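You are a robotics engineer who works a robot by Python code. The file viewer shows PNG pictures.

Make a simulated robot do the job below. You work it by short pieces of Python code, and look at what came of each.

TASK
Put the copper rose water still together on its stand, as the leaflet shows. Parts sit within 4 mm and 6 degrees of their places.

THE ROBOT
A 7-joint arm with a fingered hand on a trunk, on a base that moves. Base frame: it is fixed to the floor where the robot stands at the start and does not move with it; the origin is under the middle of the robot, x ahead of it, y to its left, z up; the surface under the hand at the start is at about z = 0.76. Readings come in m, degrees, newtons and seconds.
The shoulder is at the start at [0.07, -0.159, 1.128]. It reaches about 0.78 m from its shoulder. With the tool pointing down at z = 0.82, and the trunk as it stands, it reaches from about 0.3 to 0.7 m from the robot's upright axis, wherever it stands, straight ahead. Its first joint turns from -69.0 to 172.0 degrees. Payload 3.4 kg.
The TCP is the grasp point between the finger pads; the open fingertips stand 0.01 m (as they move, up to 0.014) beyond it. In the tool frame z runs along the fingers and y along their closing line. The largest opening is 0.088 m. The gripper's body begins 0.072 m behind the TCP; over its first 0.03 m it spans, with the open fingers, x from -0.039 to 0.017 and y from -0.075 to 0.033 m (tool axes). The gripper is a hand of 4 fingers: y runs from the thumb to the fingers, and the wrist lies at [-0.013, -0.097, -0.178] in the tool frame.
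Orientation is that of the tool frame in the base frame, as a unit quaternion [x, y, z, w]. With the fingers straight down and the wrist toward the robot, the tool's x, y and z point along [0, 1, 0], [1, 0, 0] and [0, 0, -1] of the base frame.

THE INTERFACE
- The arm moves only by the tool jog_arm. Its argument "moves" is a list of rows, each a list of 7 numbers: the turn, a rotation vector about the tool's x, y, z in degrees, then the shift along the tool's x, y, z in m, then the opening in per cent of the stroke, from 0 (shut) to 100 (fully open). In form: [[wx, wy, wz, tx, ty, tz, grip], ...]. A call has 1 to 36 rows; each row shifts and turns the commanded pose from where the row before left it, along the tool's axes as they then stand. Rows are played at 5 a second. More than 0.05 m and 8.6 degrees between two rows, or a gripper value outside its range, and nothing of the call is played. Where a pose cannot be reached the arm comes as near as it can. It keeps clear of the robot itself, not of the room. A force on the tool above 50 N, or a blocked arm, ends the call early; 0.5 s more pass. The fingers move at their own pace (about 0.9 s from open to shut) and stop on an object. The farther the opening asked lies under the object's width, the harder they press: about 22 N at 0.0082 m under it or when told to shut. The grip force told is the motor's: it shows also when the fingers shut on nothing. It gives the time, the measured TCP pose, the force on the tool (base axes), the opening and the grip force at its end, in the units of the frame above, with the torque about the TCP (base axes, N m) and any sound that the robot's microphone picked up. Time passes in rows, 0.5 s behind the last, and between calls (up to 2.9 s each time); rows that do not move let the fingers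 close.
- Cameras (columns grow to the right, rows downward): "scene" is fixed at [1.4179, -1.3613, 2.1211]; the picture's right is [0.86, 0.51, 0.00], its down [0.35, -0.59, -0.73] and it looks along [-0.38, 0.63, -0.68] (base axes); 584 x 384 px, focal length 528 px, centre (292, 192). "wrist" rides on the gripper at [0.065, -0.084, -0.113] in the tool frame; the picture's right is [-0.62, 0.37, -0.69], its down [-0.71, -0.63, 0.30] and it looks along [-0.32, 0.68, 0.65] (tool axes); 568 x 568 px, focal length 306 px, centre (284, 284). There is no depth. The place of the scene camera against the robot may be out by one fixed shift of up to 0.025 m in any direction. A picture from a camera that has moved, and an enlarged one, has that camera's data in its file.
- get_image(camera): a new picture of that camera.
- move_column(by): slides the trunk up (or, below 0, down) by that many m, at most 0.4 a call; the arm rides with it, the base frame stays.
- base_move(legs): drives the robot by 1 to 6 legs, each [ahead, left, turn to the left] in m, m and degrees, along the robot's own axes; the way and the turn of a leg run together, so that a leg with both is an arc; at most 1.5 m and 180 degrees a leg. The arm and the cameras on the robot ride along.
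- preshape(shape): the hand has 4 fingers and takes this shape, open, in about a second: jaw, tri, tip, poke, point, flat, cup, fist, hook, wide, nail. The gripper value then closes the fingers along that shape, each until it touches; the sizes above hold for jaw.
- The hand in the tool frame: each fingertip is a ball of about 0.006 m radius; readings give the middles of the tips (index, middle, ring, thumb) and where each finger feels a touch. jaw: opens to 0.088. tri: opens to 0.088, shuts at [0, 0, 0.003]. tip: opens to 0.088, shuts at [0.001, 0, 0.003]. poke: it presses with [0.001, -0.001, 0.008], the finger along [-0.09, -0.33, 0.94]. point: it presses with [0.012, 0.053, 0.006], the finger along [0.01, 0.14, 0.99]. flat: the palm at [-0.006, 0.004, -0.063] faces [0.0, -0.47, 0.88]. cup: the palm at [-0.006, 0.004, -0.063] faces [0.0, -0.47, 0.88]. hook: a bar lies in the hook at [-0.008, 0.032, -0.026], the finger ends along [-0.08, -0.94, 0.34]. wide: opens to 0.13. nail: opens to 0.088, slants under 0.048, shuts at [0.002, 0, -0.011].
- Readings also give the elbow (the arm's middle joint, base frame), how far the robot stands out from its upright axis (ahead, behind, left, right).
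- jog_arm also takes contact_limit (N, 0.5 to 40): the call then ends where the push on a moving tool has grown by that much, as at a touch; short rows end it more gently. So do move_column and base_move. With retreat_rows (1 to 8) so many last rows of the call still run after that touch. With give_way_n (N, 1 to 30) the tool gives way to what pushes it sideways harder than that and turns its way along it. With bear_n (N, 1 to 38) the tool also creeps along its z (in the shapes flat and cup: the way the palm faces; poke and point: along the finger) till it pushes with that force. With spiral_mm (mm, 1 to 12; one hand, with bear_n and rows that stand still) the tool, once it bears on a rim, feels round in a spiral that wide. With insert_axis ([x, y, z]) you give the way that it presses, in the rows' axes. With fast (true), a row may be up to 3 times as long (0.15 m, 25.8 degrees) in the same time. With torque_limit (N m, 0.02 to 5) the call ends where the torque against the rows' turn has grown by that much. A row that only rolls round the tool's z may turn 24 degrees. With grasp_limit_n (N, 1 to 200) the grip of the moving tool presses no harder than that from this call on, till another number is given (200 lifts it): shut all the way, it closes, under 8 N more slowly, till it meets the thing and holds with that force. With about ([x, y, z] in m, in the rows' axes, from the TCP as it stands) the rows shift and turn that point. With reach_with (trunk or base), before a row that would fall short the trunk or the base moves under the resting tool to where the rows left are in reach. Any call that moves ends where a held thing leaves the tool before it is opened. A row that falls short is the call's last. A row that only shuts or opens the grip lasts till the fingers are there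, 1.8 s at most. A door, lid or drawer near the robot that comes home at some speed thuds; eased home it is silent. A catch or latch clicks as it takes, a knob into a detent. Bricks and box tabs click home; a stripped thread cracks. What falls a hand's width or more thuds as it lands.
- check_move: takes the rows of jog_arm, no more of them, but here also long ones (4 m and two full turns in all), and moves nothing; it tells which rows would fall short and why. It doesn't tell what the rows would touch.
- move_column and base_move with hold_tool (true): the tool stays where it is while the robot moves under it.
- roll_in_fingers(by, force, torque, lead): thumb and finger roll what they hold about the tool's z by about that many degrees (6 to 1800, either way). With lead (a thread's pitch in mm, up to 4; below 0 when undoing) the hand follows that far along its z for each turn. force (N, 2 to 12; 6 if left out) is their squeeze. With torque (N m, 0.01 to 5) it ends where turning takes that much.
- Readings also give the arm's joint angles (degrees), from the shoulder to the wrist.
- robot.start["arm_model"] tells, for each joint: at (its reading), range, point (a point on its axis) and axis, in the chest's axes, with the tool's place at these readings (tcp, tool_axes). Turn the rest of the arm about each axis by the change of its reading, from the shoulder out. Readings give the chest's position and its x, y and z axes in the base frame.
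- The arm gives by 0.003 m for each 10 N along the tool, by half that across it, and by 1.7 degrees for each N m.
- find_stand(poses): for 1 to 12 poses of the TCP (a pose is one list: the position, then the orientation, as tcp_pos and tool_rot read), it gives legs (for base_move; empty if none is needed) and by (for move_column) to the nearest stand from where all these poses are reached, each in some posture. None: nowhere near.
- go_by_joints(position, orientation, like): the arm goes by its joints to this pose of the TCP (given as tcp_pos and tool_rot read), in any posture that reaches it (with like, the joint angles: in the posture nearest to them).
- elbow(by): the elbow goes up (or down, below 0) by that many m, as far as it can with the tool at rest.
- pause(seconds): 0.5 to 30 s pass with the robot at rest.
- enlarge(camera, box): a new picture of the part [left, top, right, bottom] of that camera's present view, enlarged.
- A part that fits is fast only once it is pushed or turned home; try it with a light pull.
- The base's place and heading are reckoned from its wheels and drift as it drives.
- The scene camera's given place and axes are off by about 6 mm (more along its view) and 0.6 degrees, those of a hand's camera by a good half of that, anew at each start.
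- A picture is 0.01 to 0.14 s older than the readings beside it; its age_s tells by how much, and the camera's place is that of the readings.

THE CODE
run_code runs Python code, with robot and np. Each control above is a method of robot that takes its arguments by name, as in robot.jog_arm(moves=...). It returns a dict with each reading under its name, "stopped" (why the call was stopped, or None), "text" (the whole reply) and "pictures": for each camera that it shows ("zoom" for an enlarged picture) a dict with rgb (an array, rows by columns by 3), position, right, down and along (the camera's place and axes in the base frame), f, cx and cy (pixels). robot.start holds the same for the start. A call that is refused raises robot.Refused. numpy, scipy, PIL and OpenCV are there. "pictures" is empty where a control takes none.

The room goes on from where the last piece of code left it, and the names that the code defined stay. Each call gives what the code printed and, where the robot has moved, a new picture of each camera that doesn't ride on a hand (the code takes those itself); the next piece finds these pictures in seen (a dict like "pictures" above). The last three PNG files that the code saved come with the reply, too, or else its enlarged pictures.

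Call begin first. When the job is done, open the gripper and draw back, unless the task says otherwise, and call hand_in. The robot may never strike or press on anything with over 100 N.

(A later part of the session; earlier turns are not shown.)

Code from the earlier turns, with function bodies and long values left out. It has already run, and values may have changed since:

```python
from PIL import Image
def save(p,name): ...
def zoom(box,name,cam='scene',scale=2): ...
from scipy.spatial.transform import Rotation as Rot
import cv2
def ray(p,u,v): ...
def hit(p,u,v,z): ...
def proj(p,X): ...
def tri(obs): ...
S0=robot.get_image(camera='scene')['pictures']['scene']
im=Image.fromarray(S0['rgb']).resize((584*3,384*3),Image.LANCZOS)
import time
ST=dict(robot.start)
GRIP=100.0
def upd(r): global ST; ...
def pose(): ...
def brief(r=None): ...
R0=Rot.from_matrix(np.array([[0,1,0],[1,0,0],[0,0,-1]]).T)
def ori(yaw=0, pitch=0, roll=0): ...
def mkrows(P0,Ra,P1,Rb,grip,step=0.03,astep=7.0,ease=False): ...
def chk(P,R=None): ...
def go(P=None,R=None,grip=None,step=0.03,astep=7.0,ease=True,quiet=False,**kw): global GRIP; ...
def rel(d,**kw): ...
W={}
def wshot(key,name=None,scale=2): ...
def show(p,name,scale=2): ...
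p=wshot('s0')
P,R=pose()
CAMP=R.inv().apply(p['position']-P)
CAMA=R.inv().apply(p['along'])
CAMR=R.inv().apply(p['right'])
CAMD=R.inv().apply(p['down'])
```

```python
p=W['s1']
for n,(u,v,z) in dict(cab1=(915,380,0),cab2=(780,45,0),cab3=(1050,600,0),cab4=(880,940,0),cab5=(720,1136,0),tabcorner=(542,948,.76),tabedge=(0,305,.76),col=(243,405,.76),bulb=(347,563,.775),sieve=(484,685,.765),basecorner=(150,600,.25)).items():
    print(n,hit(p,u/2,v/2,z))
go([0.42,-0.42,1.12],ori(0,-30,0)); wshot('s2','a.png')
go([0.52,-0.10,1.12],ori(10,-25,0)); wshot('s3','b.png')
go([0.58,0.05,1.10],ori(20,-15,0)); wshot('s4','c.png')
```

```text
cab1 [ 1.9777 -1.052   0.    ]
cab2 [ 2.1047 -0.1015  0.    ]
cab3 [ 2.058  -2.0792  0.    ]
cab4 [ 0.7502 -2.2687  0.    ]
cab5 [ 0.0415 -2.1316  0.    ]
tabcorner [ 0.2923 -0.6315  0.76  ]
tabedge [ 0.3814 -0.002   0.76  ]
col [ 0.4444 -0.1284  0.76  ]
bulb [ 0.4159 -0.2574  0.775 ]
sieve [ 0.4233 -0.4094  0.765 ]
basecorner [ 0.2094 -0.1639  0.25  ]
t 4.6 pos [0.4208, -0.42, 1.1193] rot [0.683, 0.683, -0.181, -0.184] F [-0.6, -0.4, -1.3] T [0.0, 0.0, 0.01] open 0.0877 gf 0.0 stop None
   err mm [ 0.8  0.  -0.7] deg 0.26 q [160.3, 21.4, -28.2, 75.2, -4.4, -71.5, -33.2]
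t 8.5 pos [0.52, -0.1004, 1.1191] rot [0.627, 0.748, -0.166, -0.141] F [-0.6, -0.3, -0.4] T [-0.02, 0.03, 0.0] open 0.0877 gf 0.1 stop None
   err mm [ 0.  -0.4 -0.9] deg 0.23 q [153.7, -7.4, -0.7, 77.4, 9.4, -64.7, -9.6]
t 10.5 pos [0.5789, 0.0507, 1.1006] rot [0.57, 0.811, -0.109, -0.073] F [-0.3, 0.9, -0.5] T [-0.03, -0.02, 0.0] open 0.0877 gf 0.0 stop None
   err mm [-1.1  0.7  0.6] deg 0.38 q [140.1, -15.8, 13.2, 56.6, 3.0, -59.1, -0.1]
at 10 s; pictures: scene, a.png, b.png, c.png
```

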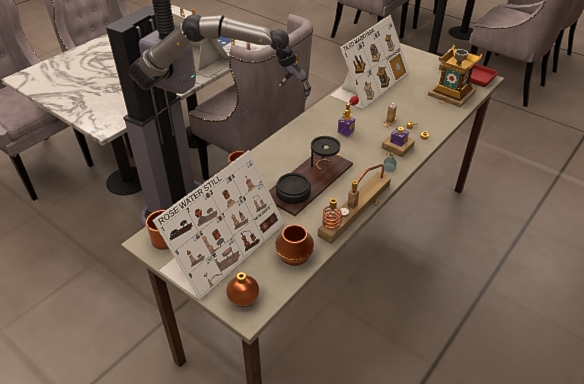

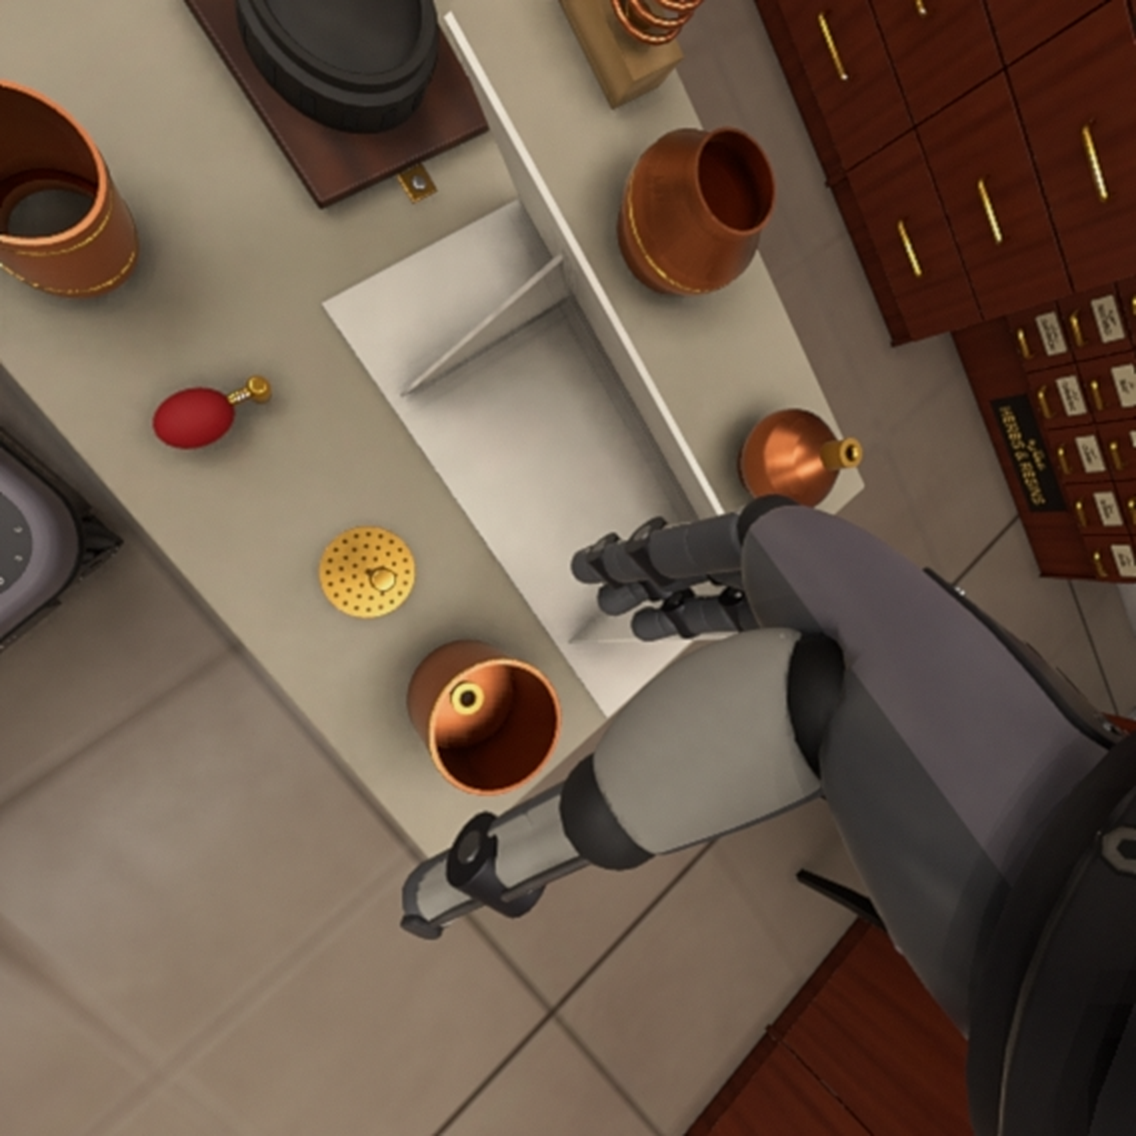

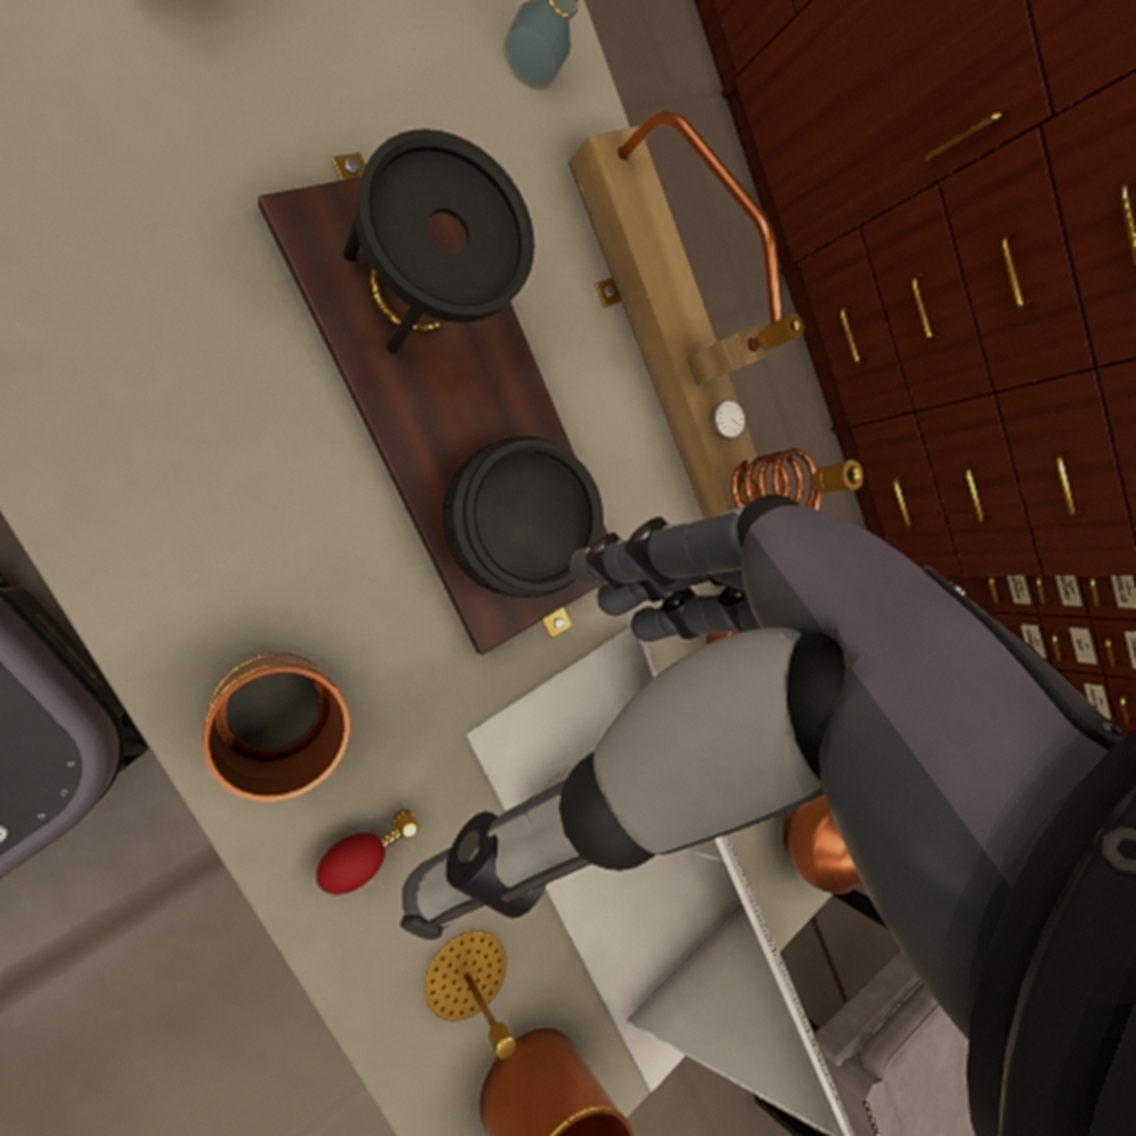

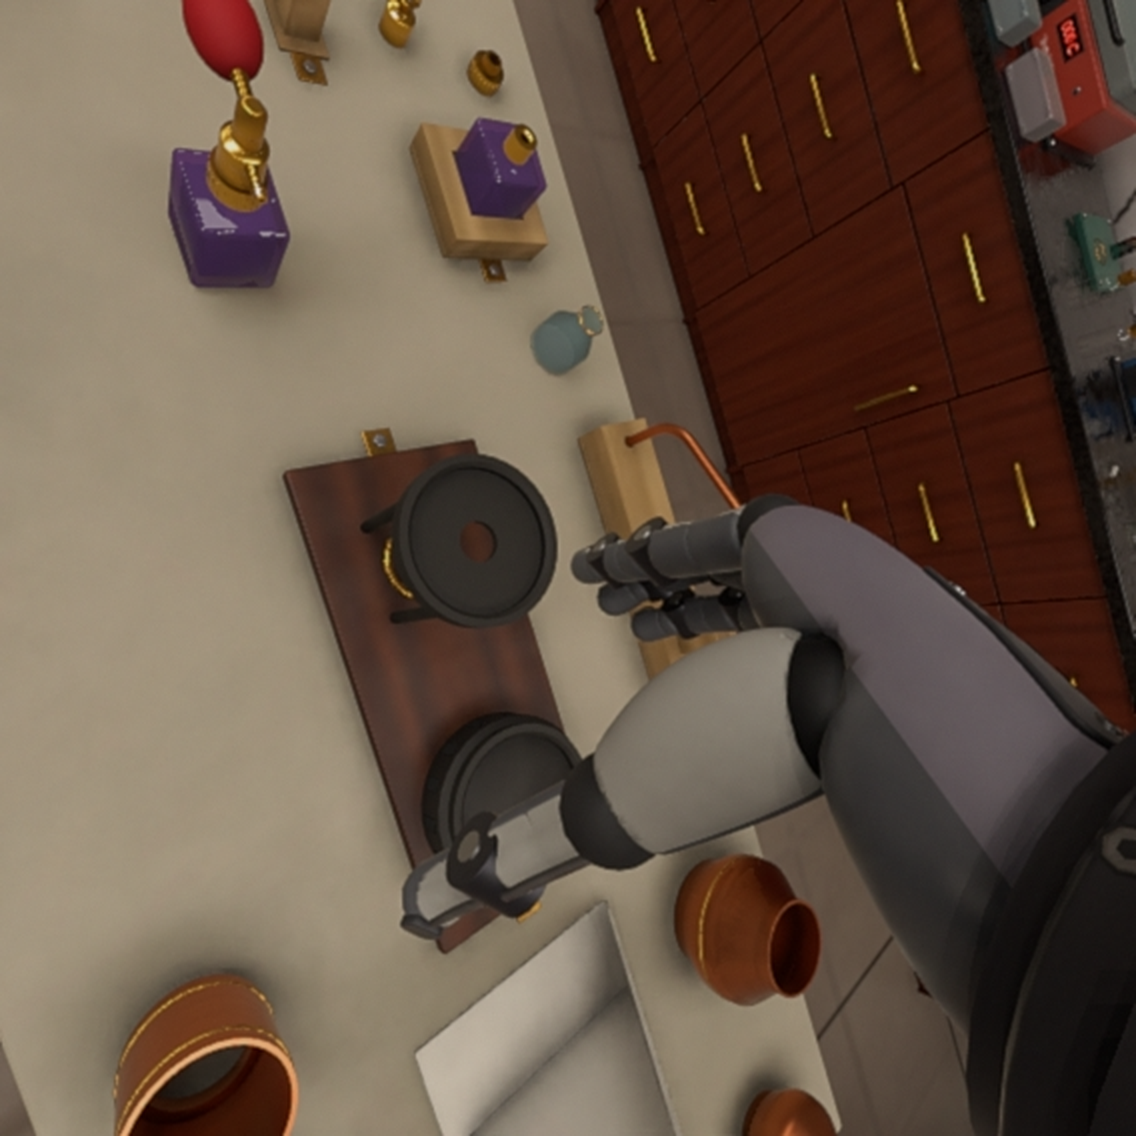

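```python
for k,p in W.items():
    P,R=p['tcp']
    print(k,p['position'],R.inv().apply(p['position']-P)*1000,R.inv().apply(p['along']),R.inv().apply(p['right']),p['f'],p['cx'],p['cy'])
for i in range(3):
    r=upd(robot.pause(seconds=0.5)); brief(); p=wshot('tmp'); print(p['position'],p['along'], r['chest position'], r['robot x, y, heading'])
print(hit(W['s3'],830/2,1040/2,0.45),hit(W['s3'],770/2,1100/2,0.1),hit(W['s2'],800/2,878/2,0.0))
print(r['text'])
```

```text
s0 [ 0.4209 -0.1494  1.151 ] [  66.0169  -84.9    -111.9137] [-0.3256  0.6836  0.6532] [-0.6187  0.3684 -0.694 ] 305.8 284.0 284.0
s1 [ 0.4021 -0.2122  1.2607] [  65.685   -83.66   -111.7744] [-0.3216  0.6848  0.6539] [-0.621   0.3689 -0.6917] 305.8 284.0 284.0
s2 [ 0.4043 -0.3541  1.2586] [  66.4524  -83.7104 -112.2327] [-0.3224  0.6828  0.6557] [-0.6201  0.3711 -0.6913] 305.8 284.0 284.0
s3 [ 0.48   -0.0409  1.257 ] [  65.9355  -84.8268 -112.3102] [-0.3253  0.6823  0.6546] [-0.6225  0.3665 -0.6915] 305.8 284.0 284.0
s4 [0.5088 0.0975 1.2299] [  67.0577  -82.0595 -112.2152] [-0.3231  0.6836  0.6543] [-0.6195  0.3699 -0.6924] 305.8 284.0 284.0
t 11.0 pos [0.5787, 0.0508, 1.1008] rot [0.57, 0.811, -0.108, -0.073] F [-0.5, -0.6, 0.5] T [-0.02, -0.02, 0.0] open 0.0877 gf 0.1 stop None
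[0.5085 0.0974 1.23  ] [ 0.5728 -0.1413 -0.8074] [0.0003, -0.0004, 1.1275] [0.005, -0.0019, 0.0]
t 11.5 pos [0.5787, 0.0506, 1.1009] rot [0.57, 0.811, -0.108, -0.073] F [-0.5, 0.1, -0.2] T [0.01, 0.01, 0.0] open 0.0877 gf 0.0 stop None
[0.5085 0.0973 1.2301] [ 0.5728 -0.1413 -0.8074] [0.0003, -0.0004, 1.1275] [0.005, -0.0019, 0.0]
t 12.0 pos [0.5787, 0.0506, 1.1009] rot [0.57, 0.811, -0.108, -0.073] F [0.3, -0.1, 0.1] T [0.01, -0.02, 0.0] open 0.0877 gf 0.1 stop None
[0.5085 0.0972 1.2301] [ 0.5727 -0.1413 -0.8075] [0.0003, -0.0004, 1.1275] [0.005, -0.0019, 0.0]
[ 0.7869 -1.3394  0.45  ] [ 0.6929 -1.833   0.1   ] [ 0.6858 -1.9361  0.    ]
t: 12.0
tcp_pos: [0.5787, 0.0506, 1.1009]
tool_rot: [0.57, 0.811, -0.108, -0.073]
force: [0.3, -0.1, 0.1]
mean force: [-0.08, -0.19, 0.14]
ft_torque: [0.01, -0.02, 0.0]
opening: 0.0877
grasp_force: 0.1
shape: jaw
fingertips: [[0.0048, 0.0484, 0.0022], [-0.0097, 0.0498, 0.0032], [-0.0233, 0.0502, 0.0004], [0.0004, -0.0504, 0.0015]]
joint angles: [140.2, -15.8, 13.2, 56.8, 3.1, -59.0, -0.1]
elbow: [0.2619, -0.0752, 1.3162]
trunk travel left (down, up): [-0.75, 0.09]
robot x, y, heading: [0.005, -0.0019, 0.0]
stands out: [0.651, 0.225, 0.222, 0.224]
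chest position: [0.0003, -0.0004, 1.1275]
chest axes: [[1.0, 0.0, -0.0008], [0.0, 1.0, 0.0004], [0.0008, -0.0004, 1.0]]
at 12 s; pictures: scene
```

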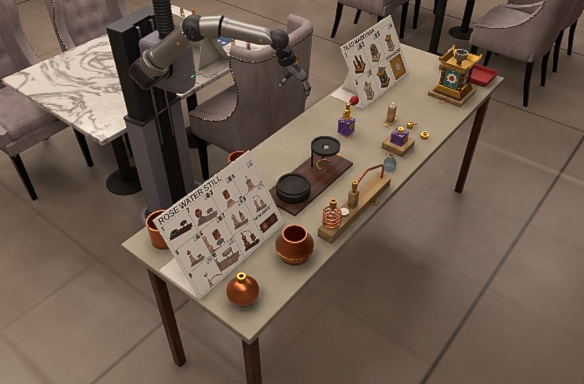

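```python
def hshot(key,name=None,n=3,scale=None):
    base=robot.get_image(camera='wrist')['pictures']['wrist']
    f=base['f']*n; N=568*n; c=N/2
    out=np.zeros((N,N,3),np.uint8)
    ed=np.round(np.linspace(0,568,n+1)).astype(int)
    for i in range(n):
        for j in range(n):
            box=[max(0,int(ed[i])-3),max(0,int(ed[j])-3),min(568,int(ed[i+1])+3),min(568,int(ed[j+1])+3)]
            z=robot.enlarge(camera='wrist',box=box)['pictures']['zoom']
            us=np.arange(ed[i]*n,ed[i+1]*n)+.5; vs=np.arange(ed[j]*n,ed[j+1]*n)+.5
            mx,my=np.meshgrid((us-c)/f*z['f']+z['cx']-.5,(vs-c)/f*z['f']+z['cy']-.5)
            out[ed[j]*n:ed[j+1]*n,ed[i]*n:ed[i+1]*n]=cv2.remap(np.asarray(z['rgb']).astype(np.uint8),mx.astype(np.float32),my.astype(np.float32),cv2.INTER_CUBIC,borderMode=cv2.BORDER_REPLICATE)
    p=dict(base); p.update(rgb=out,f=f,cx=c,cy=c,tcp=pose()); W[key]=p
    if name: show(p,name,scale or 1136/N)
    return p
t0=time.time(); p=hshot('h0','a.png',scale=1); print(time.time()-t0)
r=upd(robot.pause(seconds=.5)); brief()
```

```text
8.987087726593018
t 12.5 pos [0.5787, 0.0506, 1.1008] rot [0.57, 0.811, -0.108, -0.073] F [-0.5, 0.3, 0.9] T [0.01, 0.02, 0.01] open 0.0877 gf 0.0 stop None
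at 12 s; pictures: scene, a.png
```

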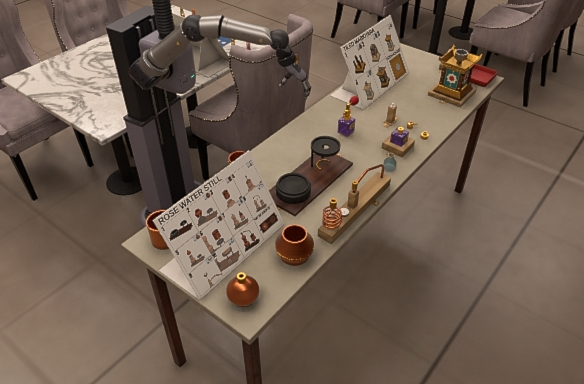

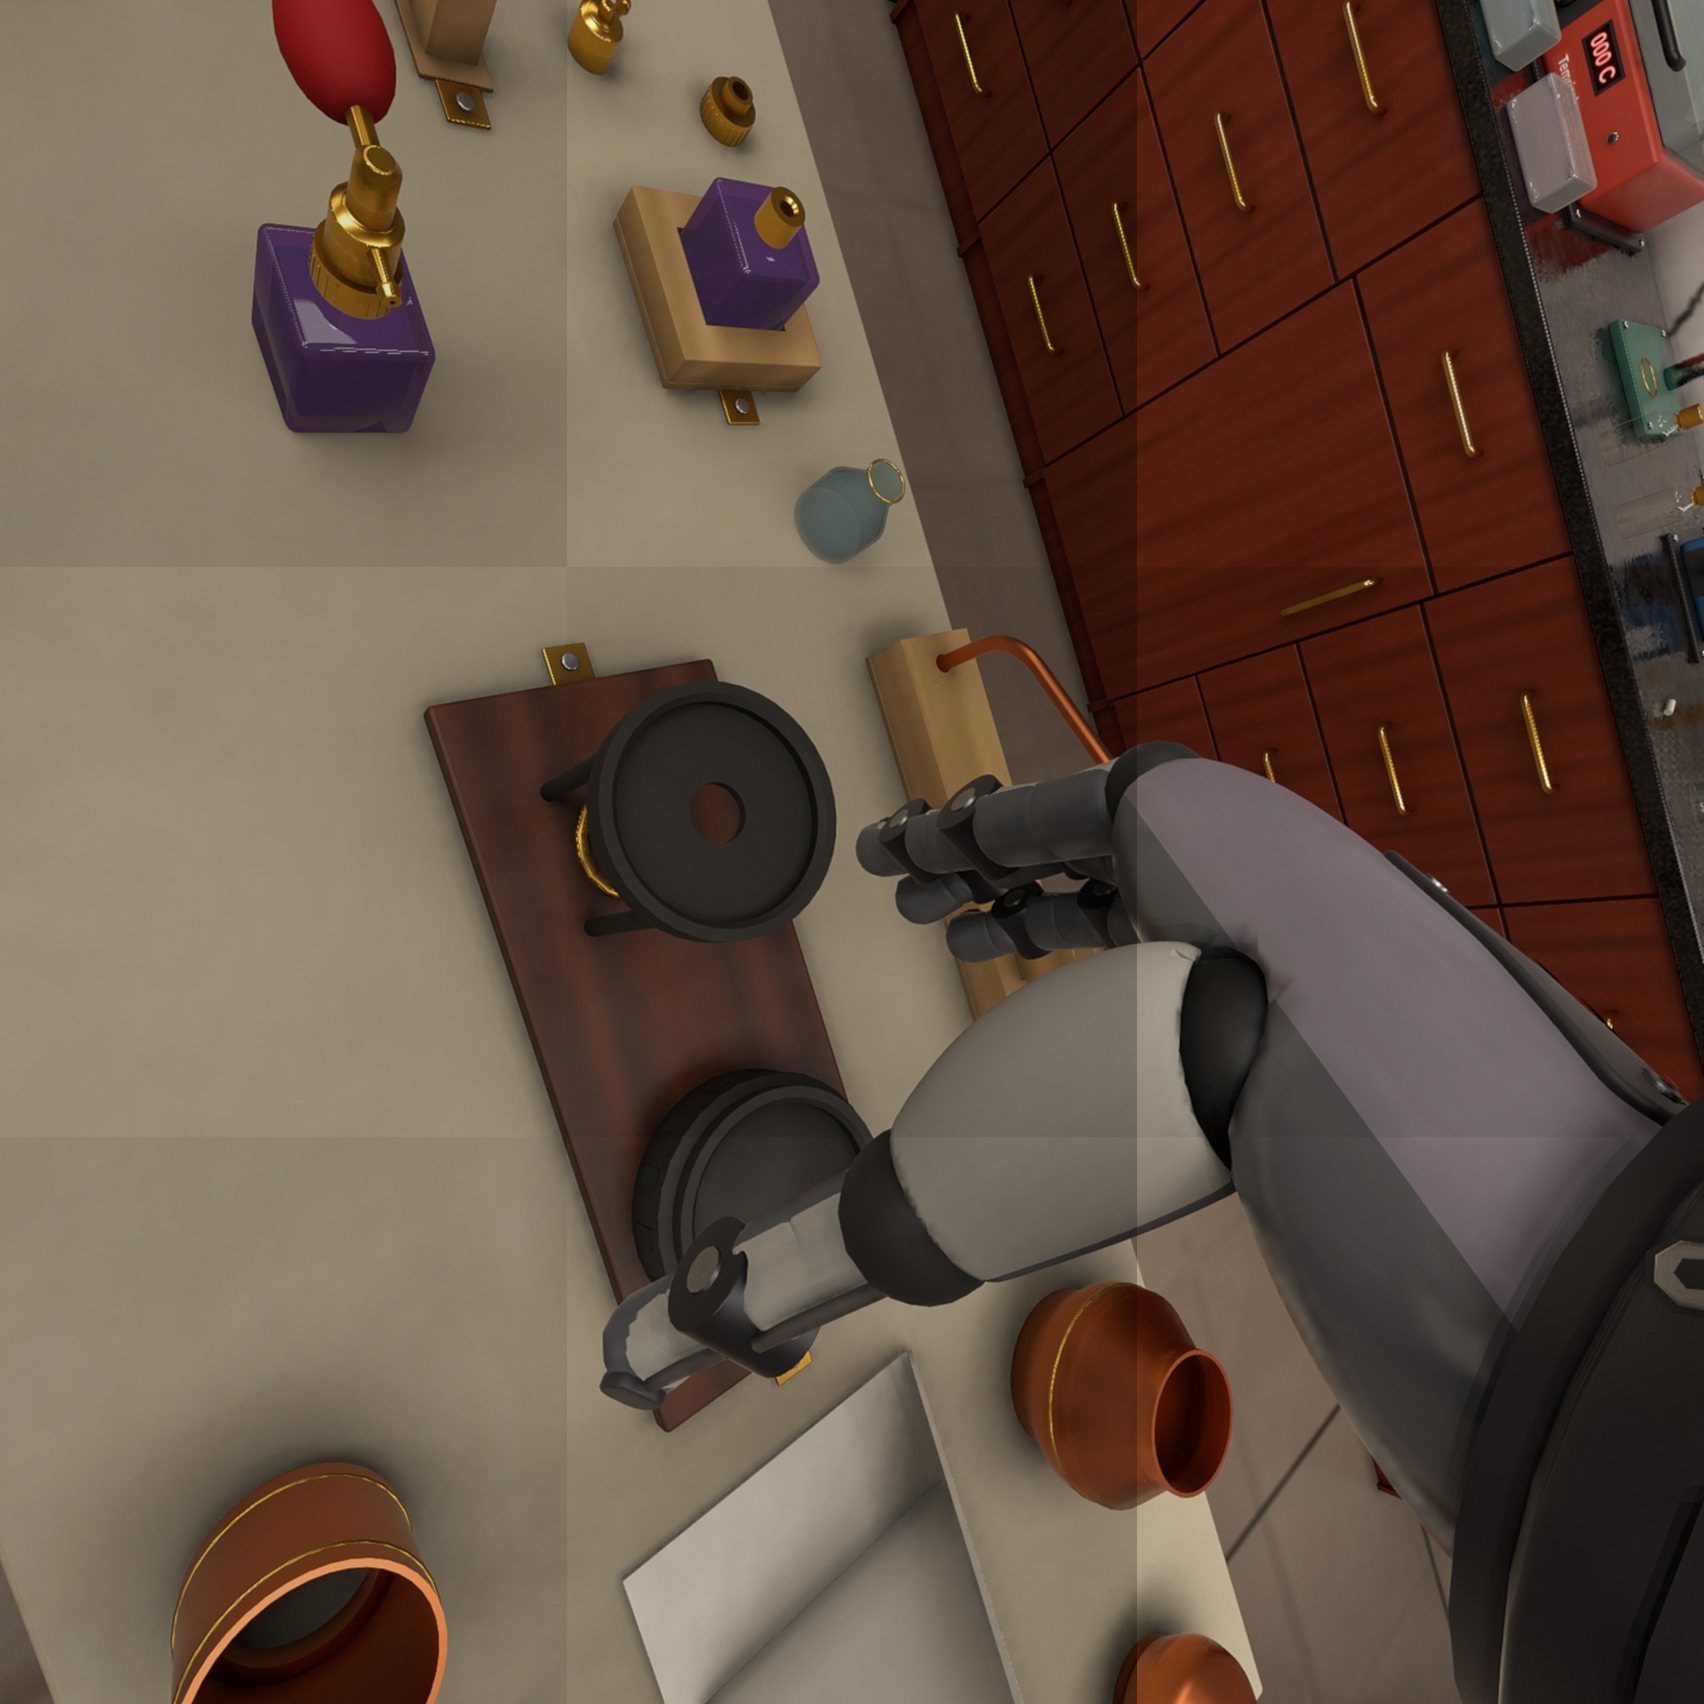

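```python
print('leaf TR',tri([(S0,249,151),(W['s2'],449/2,14/2),(W['s1'],662/2,332/2)]))
poses={'h1':([0.62,0.0,1.10],ori(-15,-10,0)),'h2':([0.60,-0.15,1.12],ori(30,-20,0)),'h3':([0.45,-0.05,1.08],ori(40,0,0)),'h4':([0.55,-0.25,1.13],ori(50,-10,-10)),'h5':([0.45,-0.15,1.1],ori(0,-25,15))}
for k,(P,R) in poses.items():
    t=chk(P,R); print(k,t.split('\n')[0])
    if t.startswith('every'):
        go(P,R); upd(robot.pause(seconds=0.7)); hshot(k)
ims=[Image.fromarray(W[k]['rgb']).resize((568,568),Image.LANCZOS) for k in poses if k in W]
def sheet(ims,cols,name):
    w,h=ims[0].size; S=Image.new('RGB',(w*cols,h*((len(ims)+cols-1)//cols)))
    for i,im in enumerate(ims): S.paste(im,(w*(i%cols),h*(i//cols)))
    S.save(name)
sheet(ims,3,'a.png')
```

```text
leaf TR (array([ 0.584 , -0.2516,  1.0151]), [array([-0. , -0.4]), array([2.1, 5. ]), array([-0.7, -2.5])])
h1 every row is in reach
t 14.7 pos [0.6217, 0.0008, 1.1001] rot [0.79, 0.607, -0.053, -0.07] F [0.9, 0.1, 0.6] T [-0.02, 0.0, 0.0] open 0.0877 gf 0.1 stop None
   err mm [1.7 0.8 0.1] deg 0.12 q [137.2, -16.2, 7.3, 53.3, -8.6, -59.1, 35.7]
h2 every row is in reach
t 17.7 pos [0.5989, -0.152, 1.1194] rot [0.492, 0.854, -0.147, -0.085] F [0.5, 0.0, -0.3] T [-0.01, 0.01, 0.02] open 0.0877 gf 0.2 stop None
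   err mm [-1.1 -2.  -0.6] deg 0.46 q [134.7, 10.7, 18.6, 49.8, -13.5, -72.1, -24.5]
h3 every row is in reach
t 21.2 pos [0.4485, -0.0528, 1.0794] rot [0.423, 0.906, -0.001, 0.0] F [-0.6, 0.3, -0.3] T [0.0, 0.05, 0.0] open 0.0877 gf 0.0 stop None
   err mm [-1.5 -2.8 -0.6] deg 0.13 q [168.6, 21.9, 20.5, 118.9, -17.0, -24.5, -16.5]
h4 every row is in reach
t 24.4 pos [0.5519, -0.2462, 1.1307] rot [0.331, 0.936, -0.109, 0.05] F [-0.1, 0.2, -0.2] T [0.0, 0.03, 0.02] open 0.0877 gf 0.1 stop None
   err mm [1.9 3.8 0.7] deg 0.38 q [152.5, 33.8, 19.6, 76.2, -24.6, -59.8, -50.6]
h5 every row is in reach
t 27.9 pos [0.4487, -0.1512, 1.1003] rot [0.705, 0.665, -0.062, -0.239] F [0.9, -0.3, -0.4] T [0.02, 0.0, 0.0] open 0.0877 gf 0.0 stop None
   err mm [-1.3 -1.2  0.3] deg 0.34 q [167.9, 18.1, 4.9, 103.0, -8.5, -53.0, 11.0]
at 29 s; pictures: scene, a.png
```

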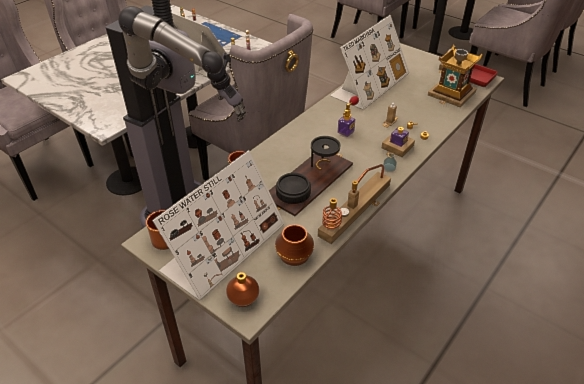

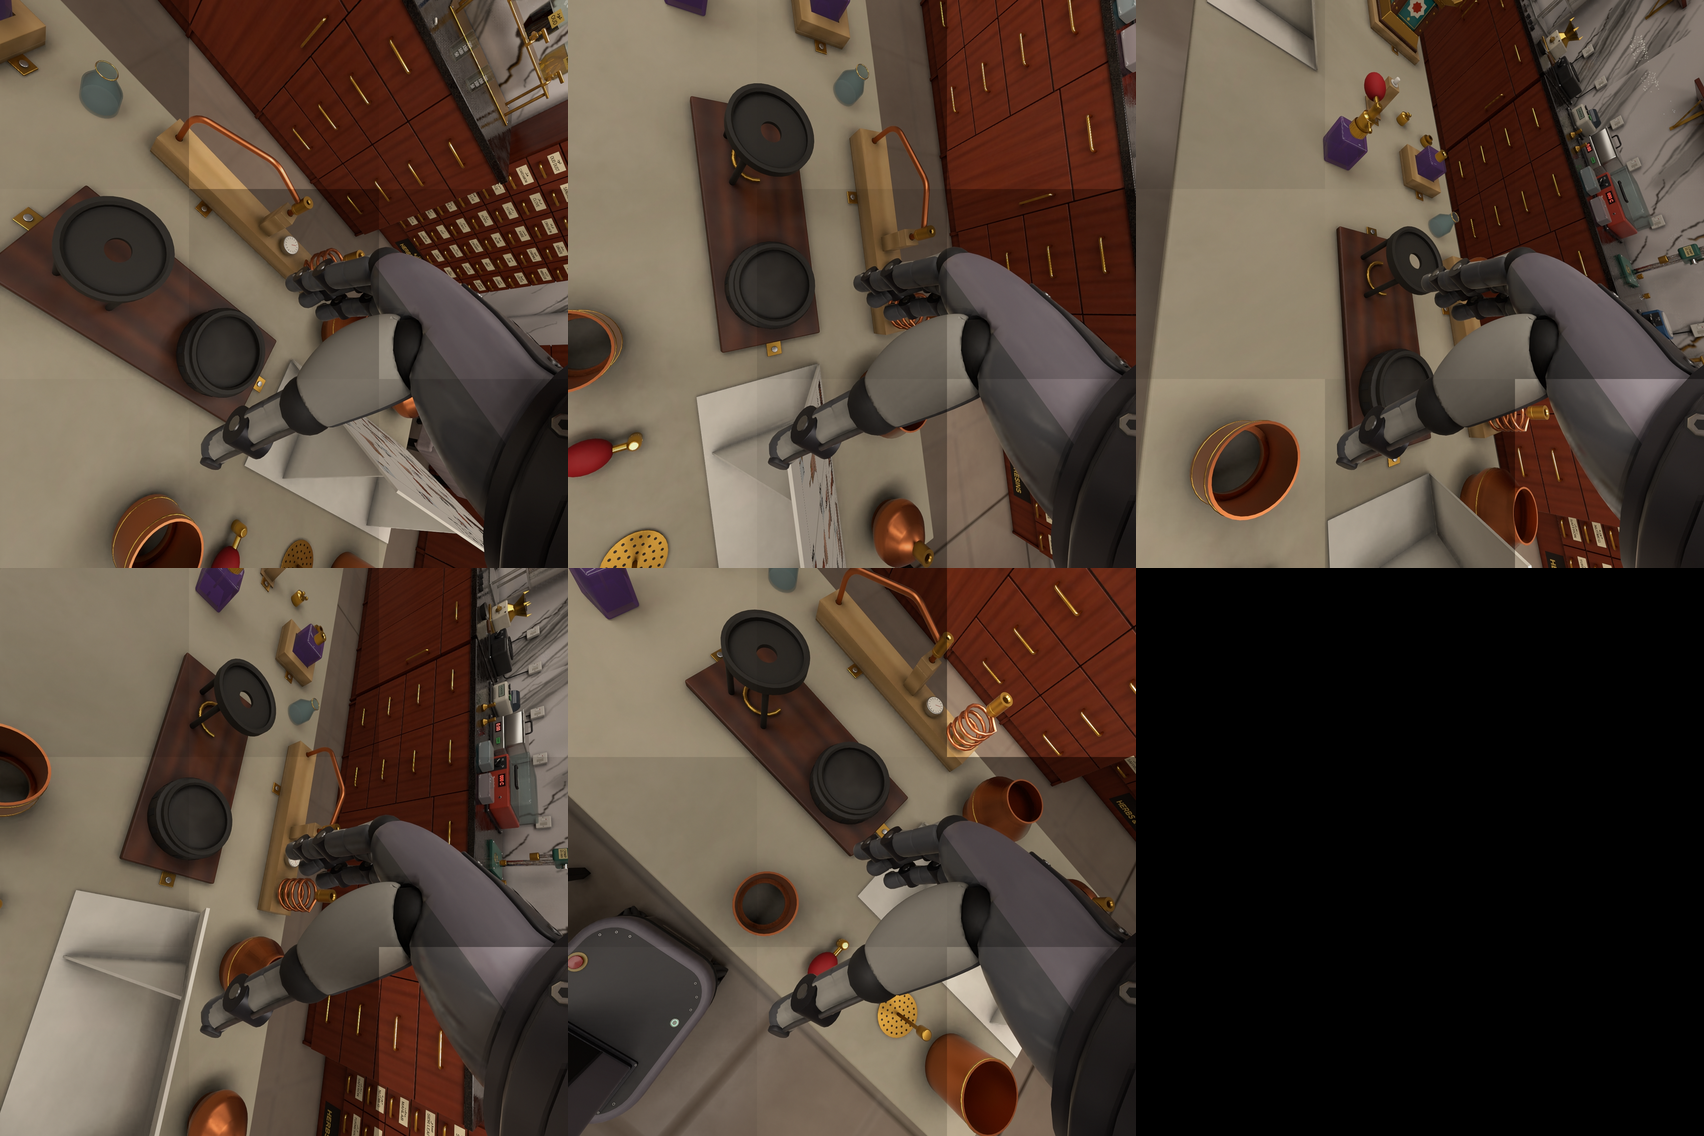

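```python
def sshot(key,box=(140,100,440,320),name=None,n=6,scale=1):
    base=robot.get_image(camera='scene')['pictures']['scene']
    f=base['f']*n; x0,y0,x1,y1=box
    out=np.zeros(((y1-y0)*n,(x1-x0)*n,3),np.uint8); cx=(base['cx']-x0)*n; cy=(base['cy']-y0)*n
    ex=np.round(np.linspace(x0,x1,int(np.ceil((x1-x0)/(584/n-4)))+1)).astype(int)
    ey=np.round(np.linspace(y0,y1,int(np.ceil((y1-y0)/(384/n-4)))+1)).astype(int)
    for a,b in zip(ex[:-1],ex[1:]):
        for c,d in zip(ey[:-1],ey[1:]):
            z=robot.enlarge(camera='scene',box=[int(max(0,a-2)),int(max(0,c-2)),int(min(584,b+2)),int(min(384,d+2))])['pictures']['zoom']
            us=np.arange((a-x0)*n,(b-x0)*n)+.5; vs=np.arange((c-y0)*n,(d-y0)*n)+.5
            mx,my=np.meshgrid((us-cx)/f*z['f']+z['cx']-.5,(vs-cy)/f*z['f']+z['cy']-.5)
            out[(c-y0)*n:(d-y0)*n,(a-x0)*n:(b-x0)*n]=cv2.remap(np.asarray(z['rgb']).astype(np.uint8),mx.astype(np.float32),my.astype(np.float32),cv2.INTER_CUBIC,borderMode=cv2.BORDER_REPLICATE)
    p=dict(base); p.update(rgb=out,f=f,cx=cx,cy=cy,scene=True); W[key]=p
    if name: show(p,name,scale)
    return p
def ortho(p,X,size=0.04,n=200):
    # top-down patch: image right = +x, image up = +y
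    s=(np.arange(n)+.5)/n*size-size/2
    gx,gy=np.meshgrid(s,-s)
    P=np.stack([X[0]+gx,X[1]+gy,np.full_like(gx,X[2])],-1)
    uv=proj(p,P)-.5
    w=(P-p['position'])@p['along']; uv[w<=0]=-10
    return cv2.remap(np.asarray(p['rgb']),uv[...,0].astype(np.float32),uv[...,1].astype(np.float32),cv2.INTER_CUBIC)
SH=sshot('S1',name='a.png')
LM={}
LM['A']=tri([(W['h0'],571,661),(W['h1'],27*3,218*3)])[0]
LM['B']=tri([(W['h2'],(774-568)*3,348*3),(W['h1'],259*3,383*3),(W['h4'],167*3,(880-568)*3)])[0]
LM['C']=tri([(W['h2'],(852-568)*3,198*3),(W['h1'],205*3,208*3),(W['h5'],(853-568)*3,(670-568)*3)])[0]
LM['D']=tri([(W['h0'],741,407),(W['h1'],24*3,64*3),(W['h2'],(821-568)*3,46*3)])[0]
LM['L1']=tri([(W['h0'],623,1582),(W['h2'],(697-568)*3,396*3),(W['h4'],76*3,(891-568)*3)])[0]
LM['H']=tri([(W['h0'],717,813),(W['h1'],118*3,250*3),(W['h2'],(771-568)*3,131*3)])[0]
LM['T']=tri([(W['h5'],(934-568)*3,(704-568)*3),(W['h1'],291*3,245*3),(W['s3'],730/2,419/2)])[0]
print(LM)
keys=['h0','h1','h2','h3','h4','h5','S1']
sheet([Image.fromarray(ortho(W[k],X,0.05)) for n,X in LM.items() for k in keys],len(keys),'b.png')
```

```text
{'A': array([0.7115, 0.1754, 0.7857]), 'B': array([ 0.6653, -0.2193,  0.7579]), 'C': array([0.8897, 0.0077, 0.7549]), 'D': array([0.9011, 0.2964, 0.7608]), 'L1': array([ 0.5435, -0.2459,  0.7571]), 'H': array([0.7068, 0.0791, 0.8673]), 'T': array([ 0.9026, -0.1514,  0.8105])}
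at 29 s; pictures: a.png, b.png
```

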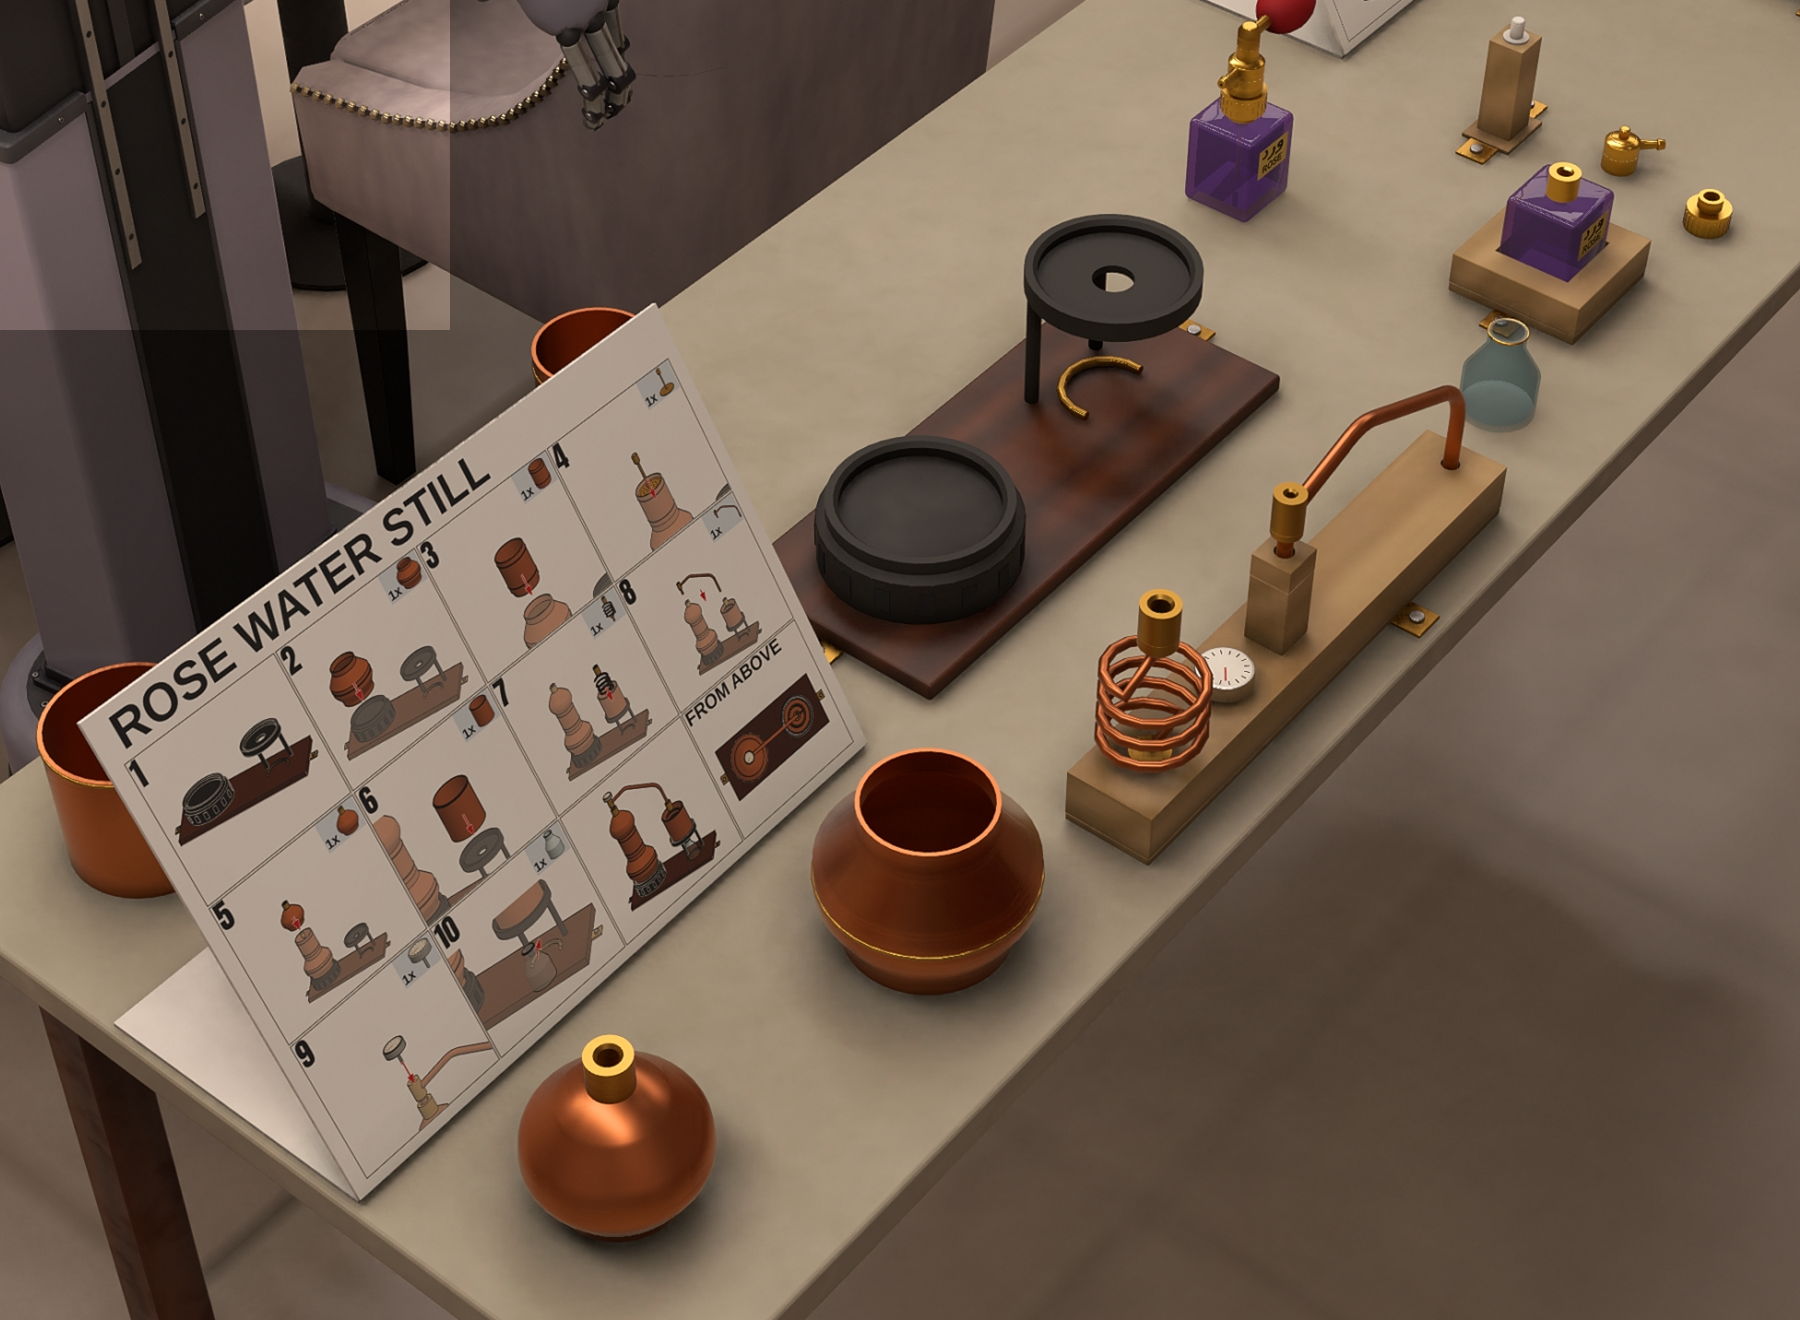

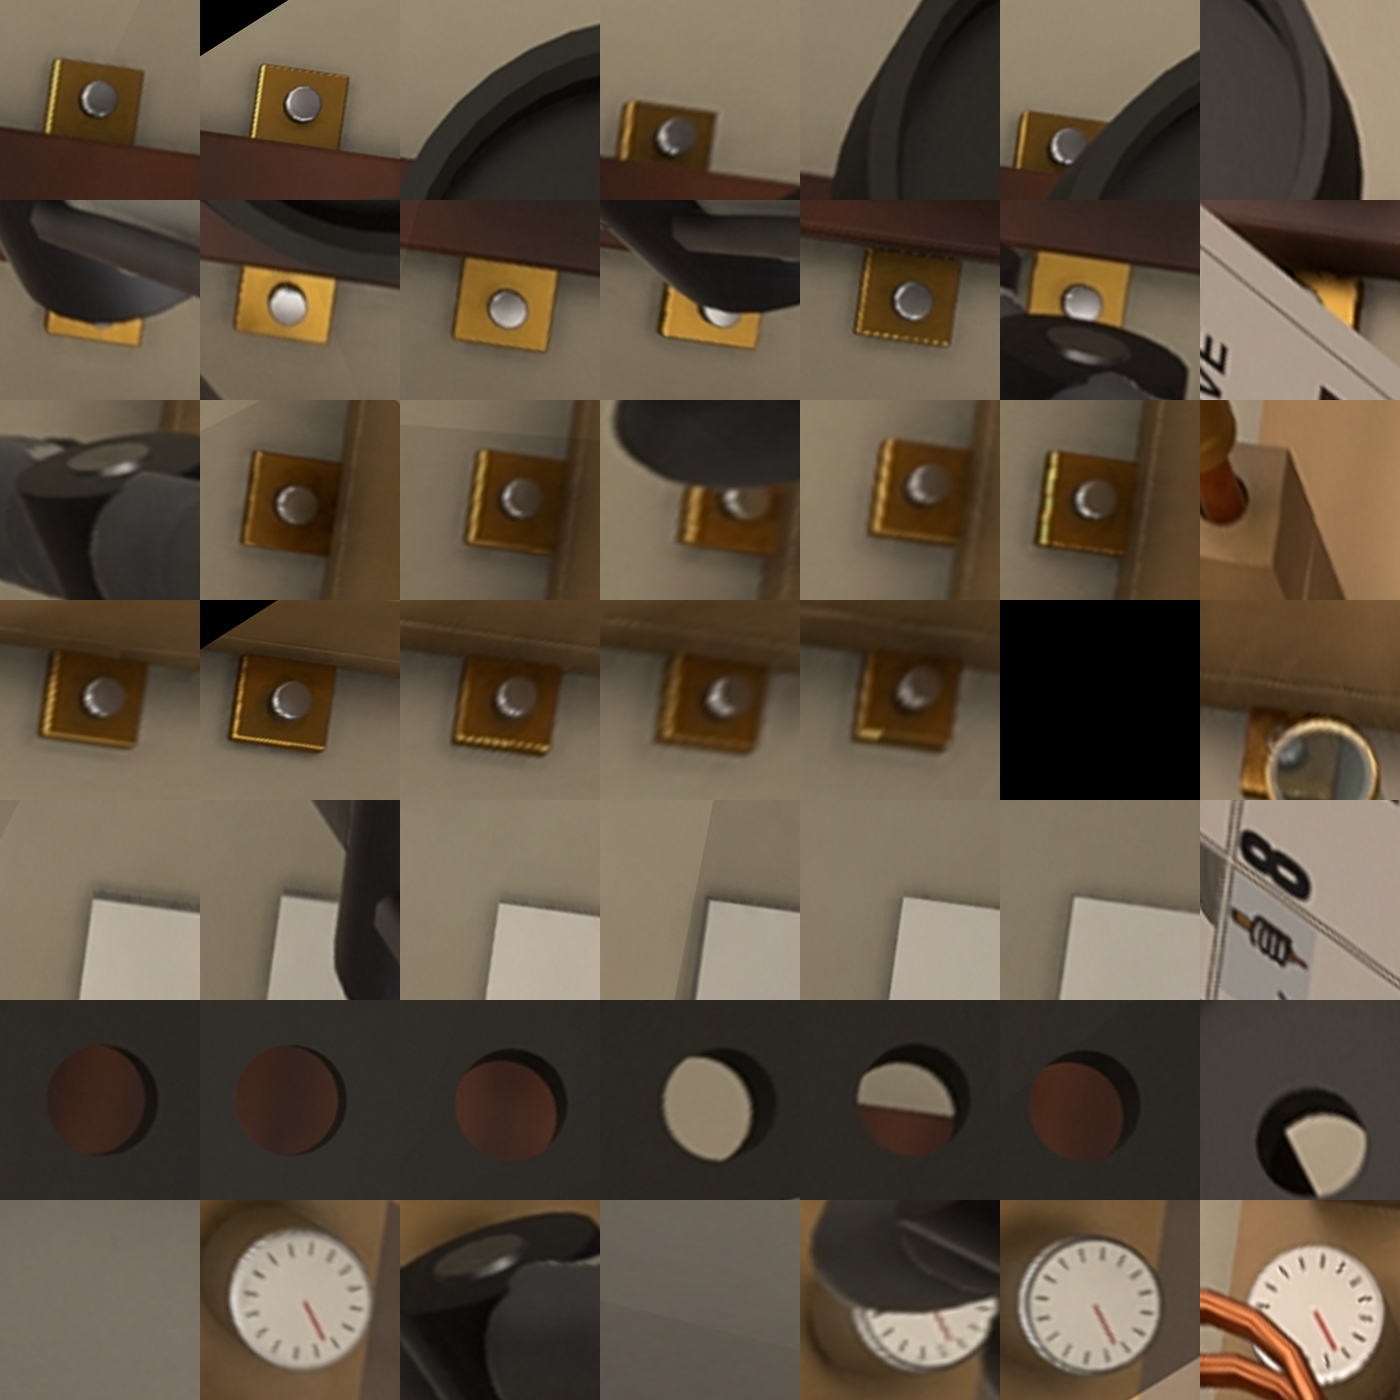

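```python
OBS={}
def addsheet(names,keys,pts,size=0.05,n=200,cams=None):
    for (x,y) in pts:
        i,j=int(y//n),int(x//n); nm,k=names[i],keys[j]; X=LM[nm]
        P=np.array([X[0]+((x-j*n)/n-.5)*size,X[1]-((y-i*n)/n-.5)*size,X[2]])
        OBS[(k,nm)]=proj((cams or W)[k],P)
addsheet(list(LM),keys,[(99,99),(304,103),(677,134),(1069,146),(288,305),(508,308),(913,299),(1082,302),(297,505),(522,497),(930,484),(1096,498),(104,696),(292,699),(517,695),(729,694),(919,687),(93,899),(282,896),(499,903),(708,900),(903,897),(1073,897),(102.5,1100),(291,1100),(511,1105),(720,1104),(914,1100),(1085,1105),(1311,1142),(304,1299),(1095,1303),(1316,1313)])
OBS[('S1','A')]=np.array([1194.,328.5])
LM['P']=tri([(SH,1290,493),(W['h1'],309*3,202*3),(W['h5'],(946-568)*3,(637-568)*3)])[0]
LM['K']=tri([(SH,1161,604),(W['h4'],330*3,(897-568)*3),(W['h5'],(1005-568)*3,(700-568)*3)])[0]
LM['M']=tri([(SH,608,1054),(W['h2'],(928-568)*3,557*3),(W['s2'],850/2,452/2)])[0]
LM['F']=tri([(SH,1508,331),(W['h0'],886,481),(W['h1'],106*3,73*3)])[0]
LM['E']=tri([(SH,1477,149),(W['h0'],465,102)])[0]
LM['G']=tri([(SH,1564,173),(W['h0'],788,207)])[0]
LM['N']=tri([(SH,1710,196),(W['h0'],740,91)])[0]
names=['P','K','M','F','E','G','N']
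print({k:LM[k] for k in names})
sheet([Image.fromarray(ortho(W[k],LM[n],0.05)) for n in names for k in keys],len(keys),'b.png')
```

```text
{'P': array([ 0.9122, -0.0971,  0.9071]), 'K': array([ 0.8946, -0.2268,  0.9147]), 'M': array([ 0.7859, -0.6064,  0.8662]), 'F': array([0.9286, 0.2124, 0.8192]), 'E': array([0.8029, 0.472 , 0.7586]), 'G': array([0.9056, 0.3528, 0.8508]), 'N': array([0.9766, 0.4713, 0.7833])}
at 29 s; pictures: b.png
```

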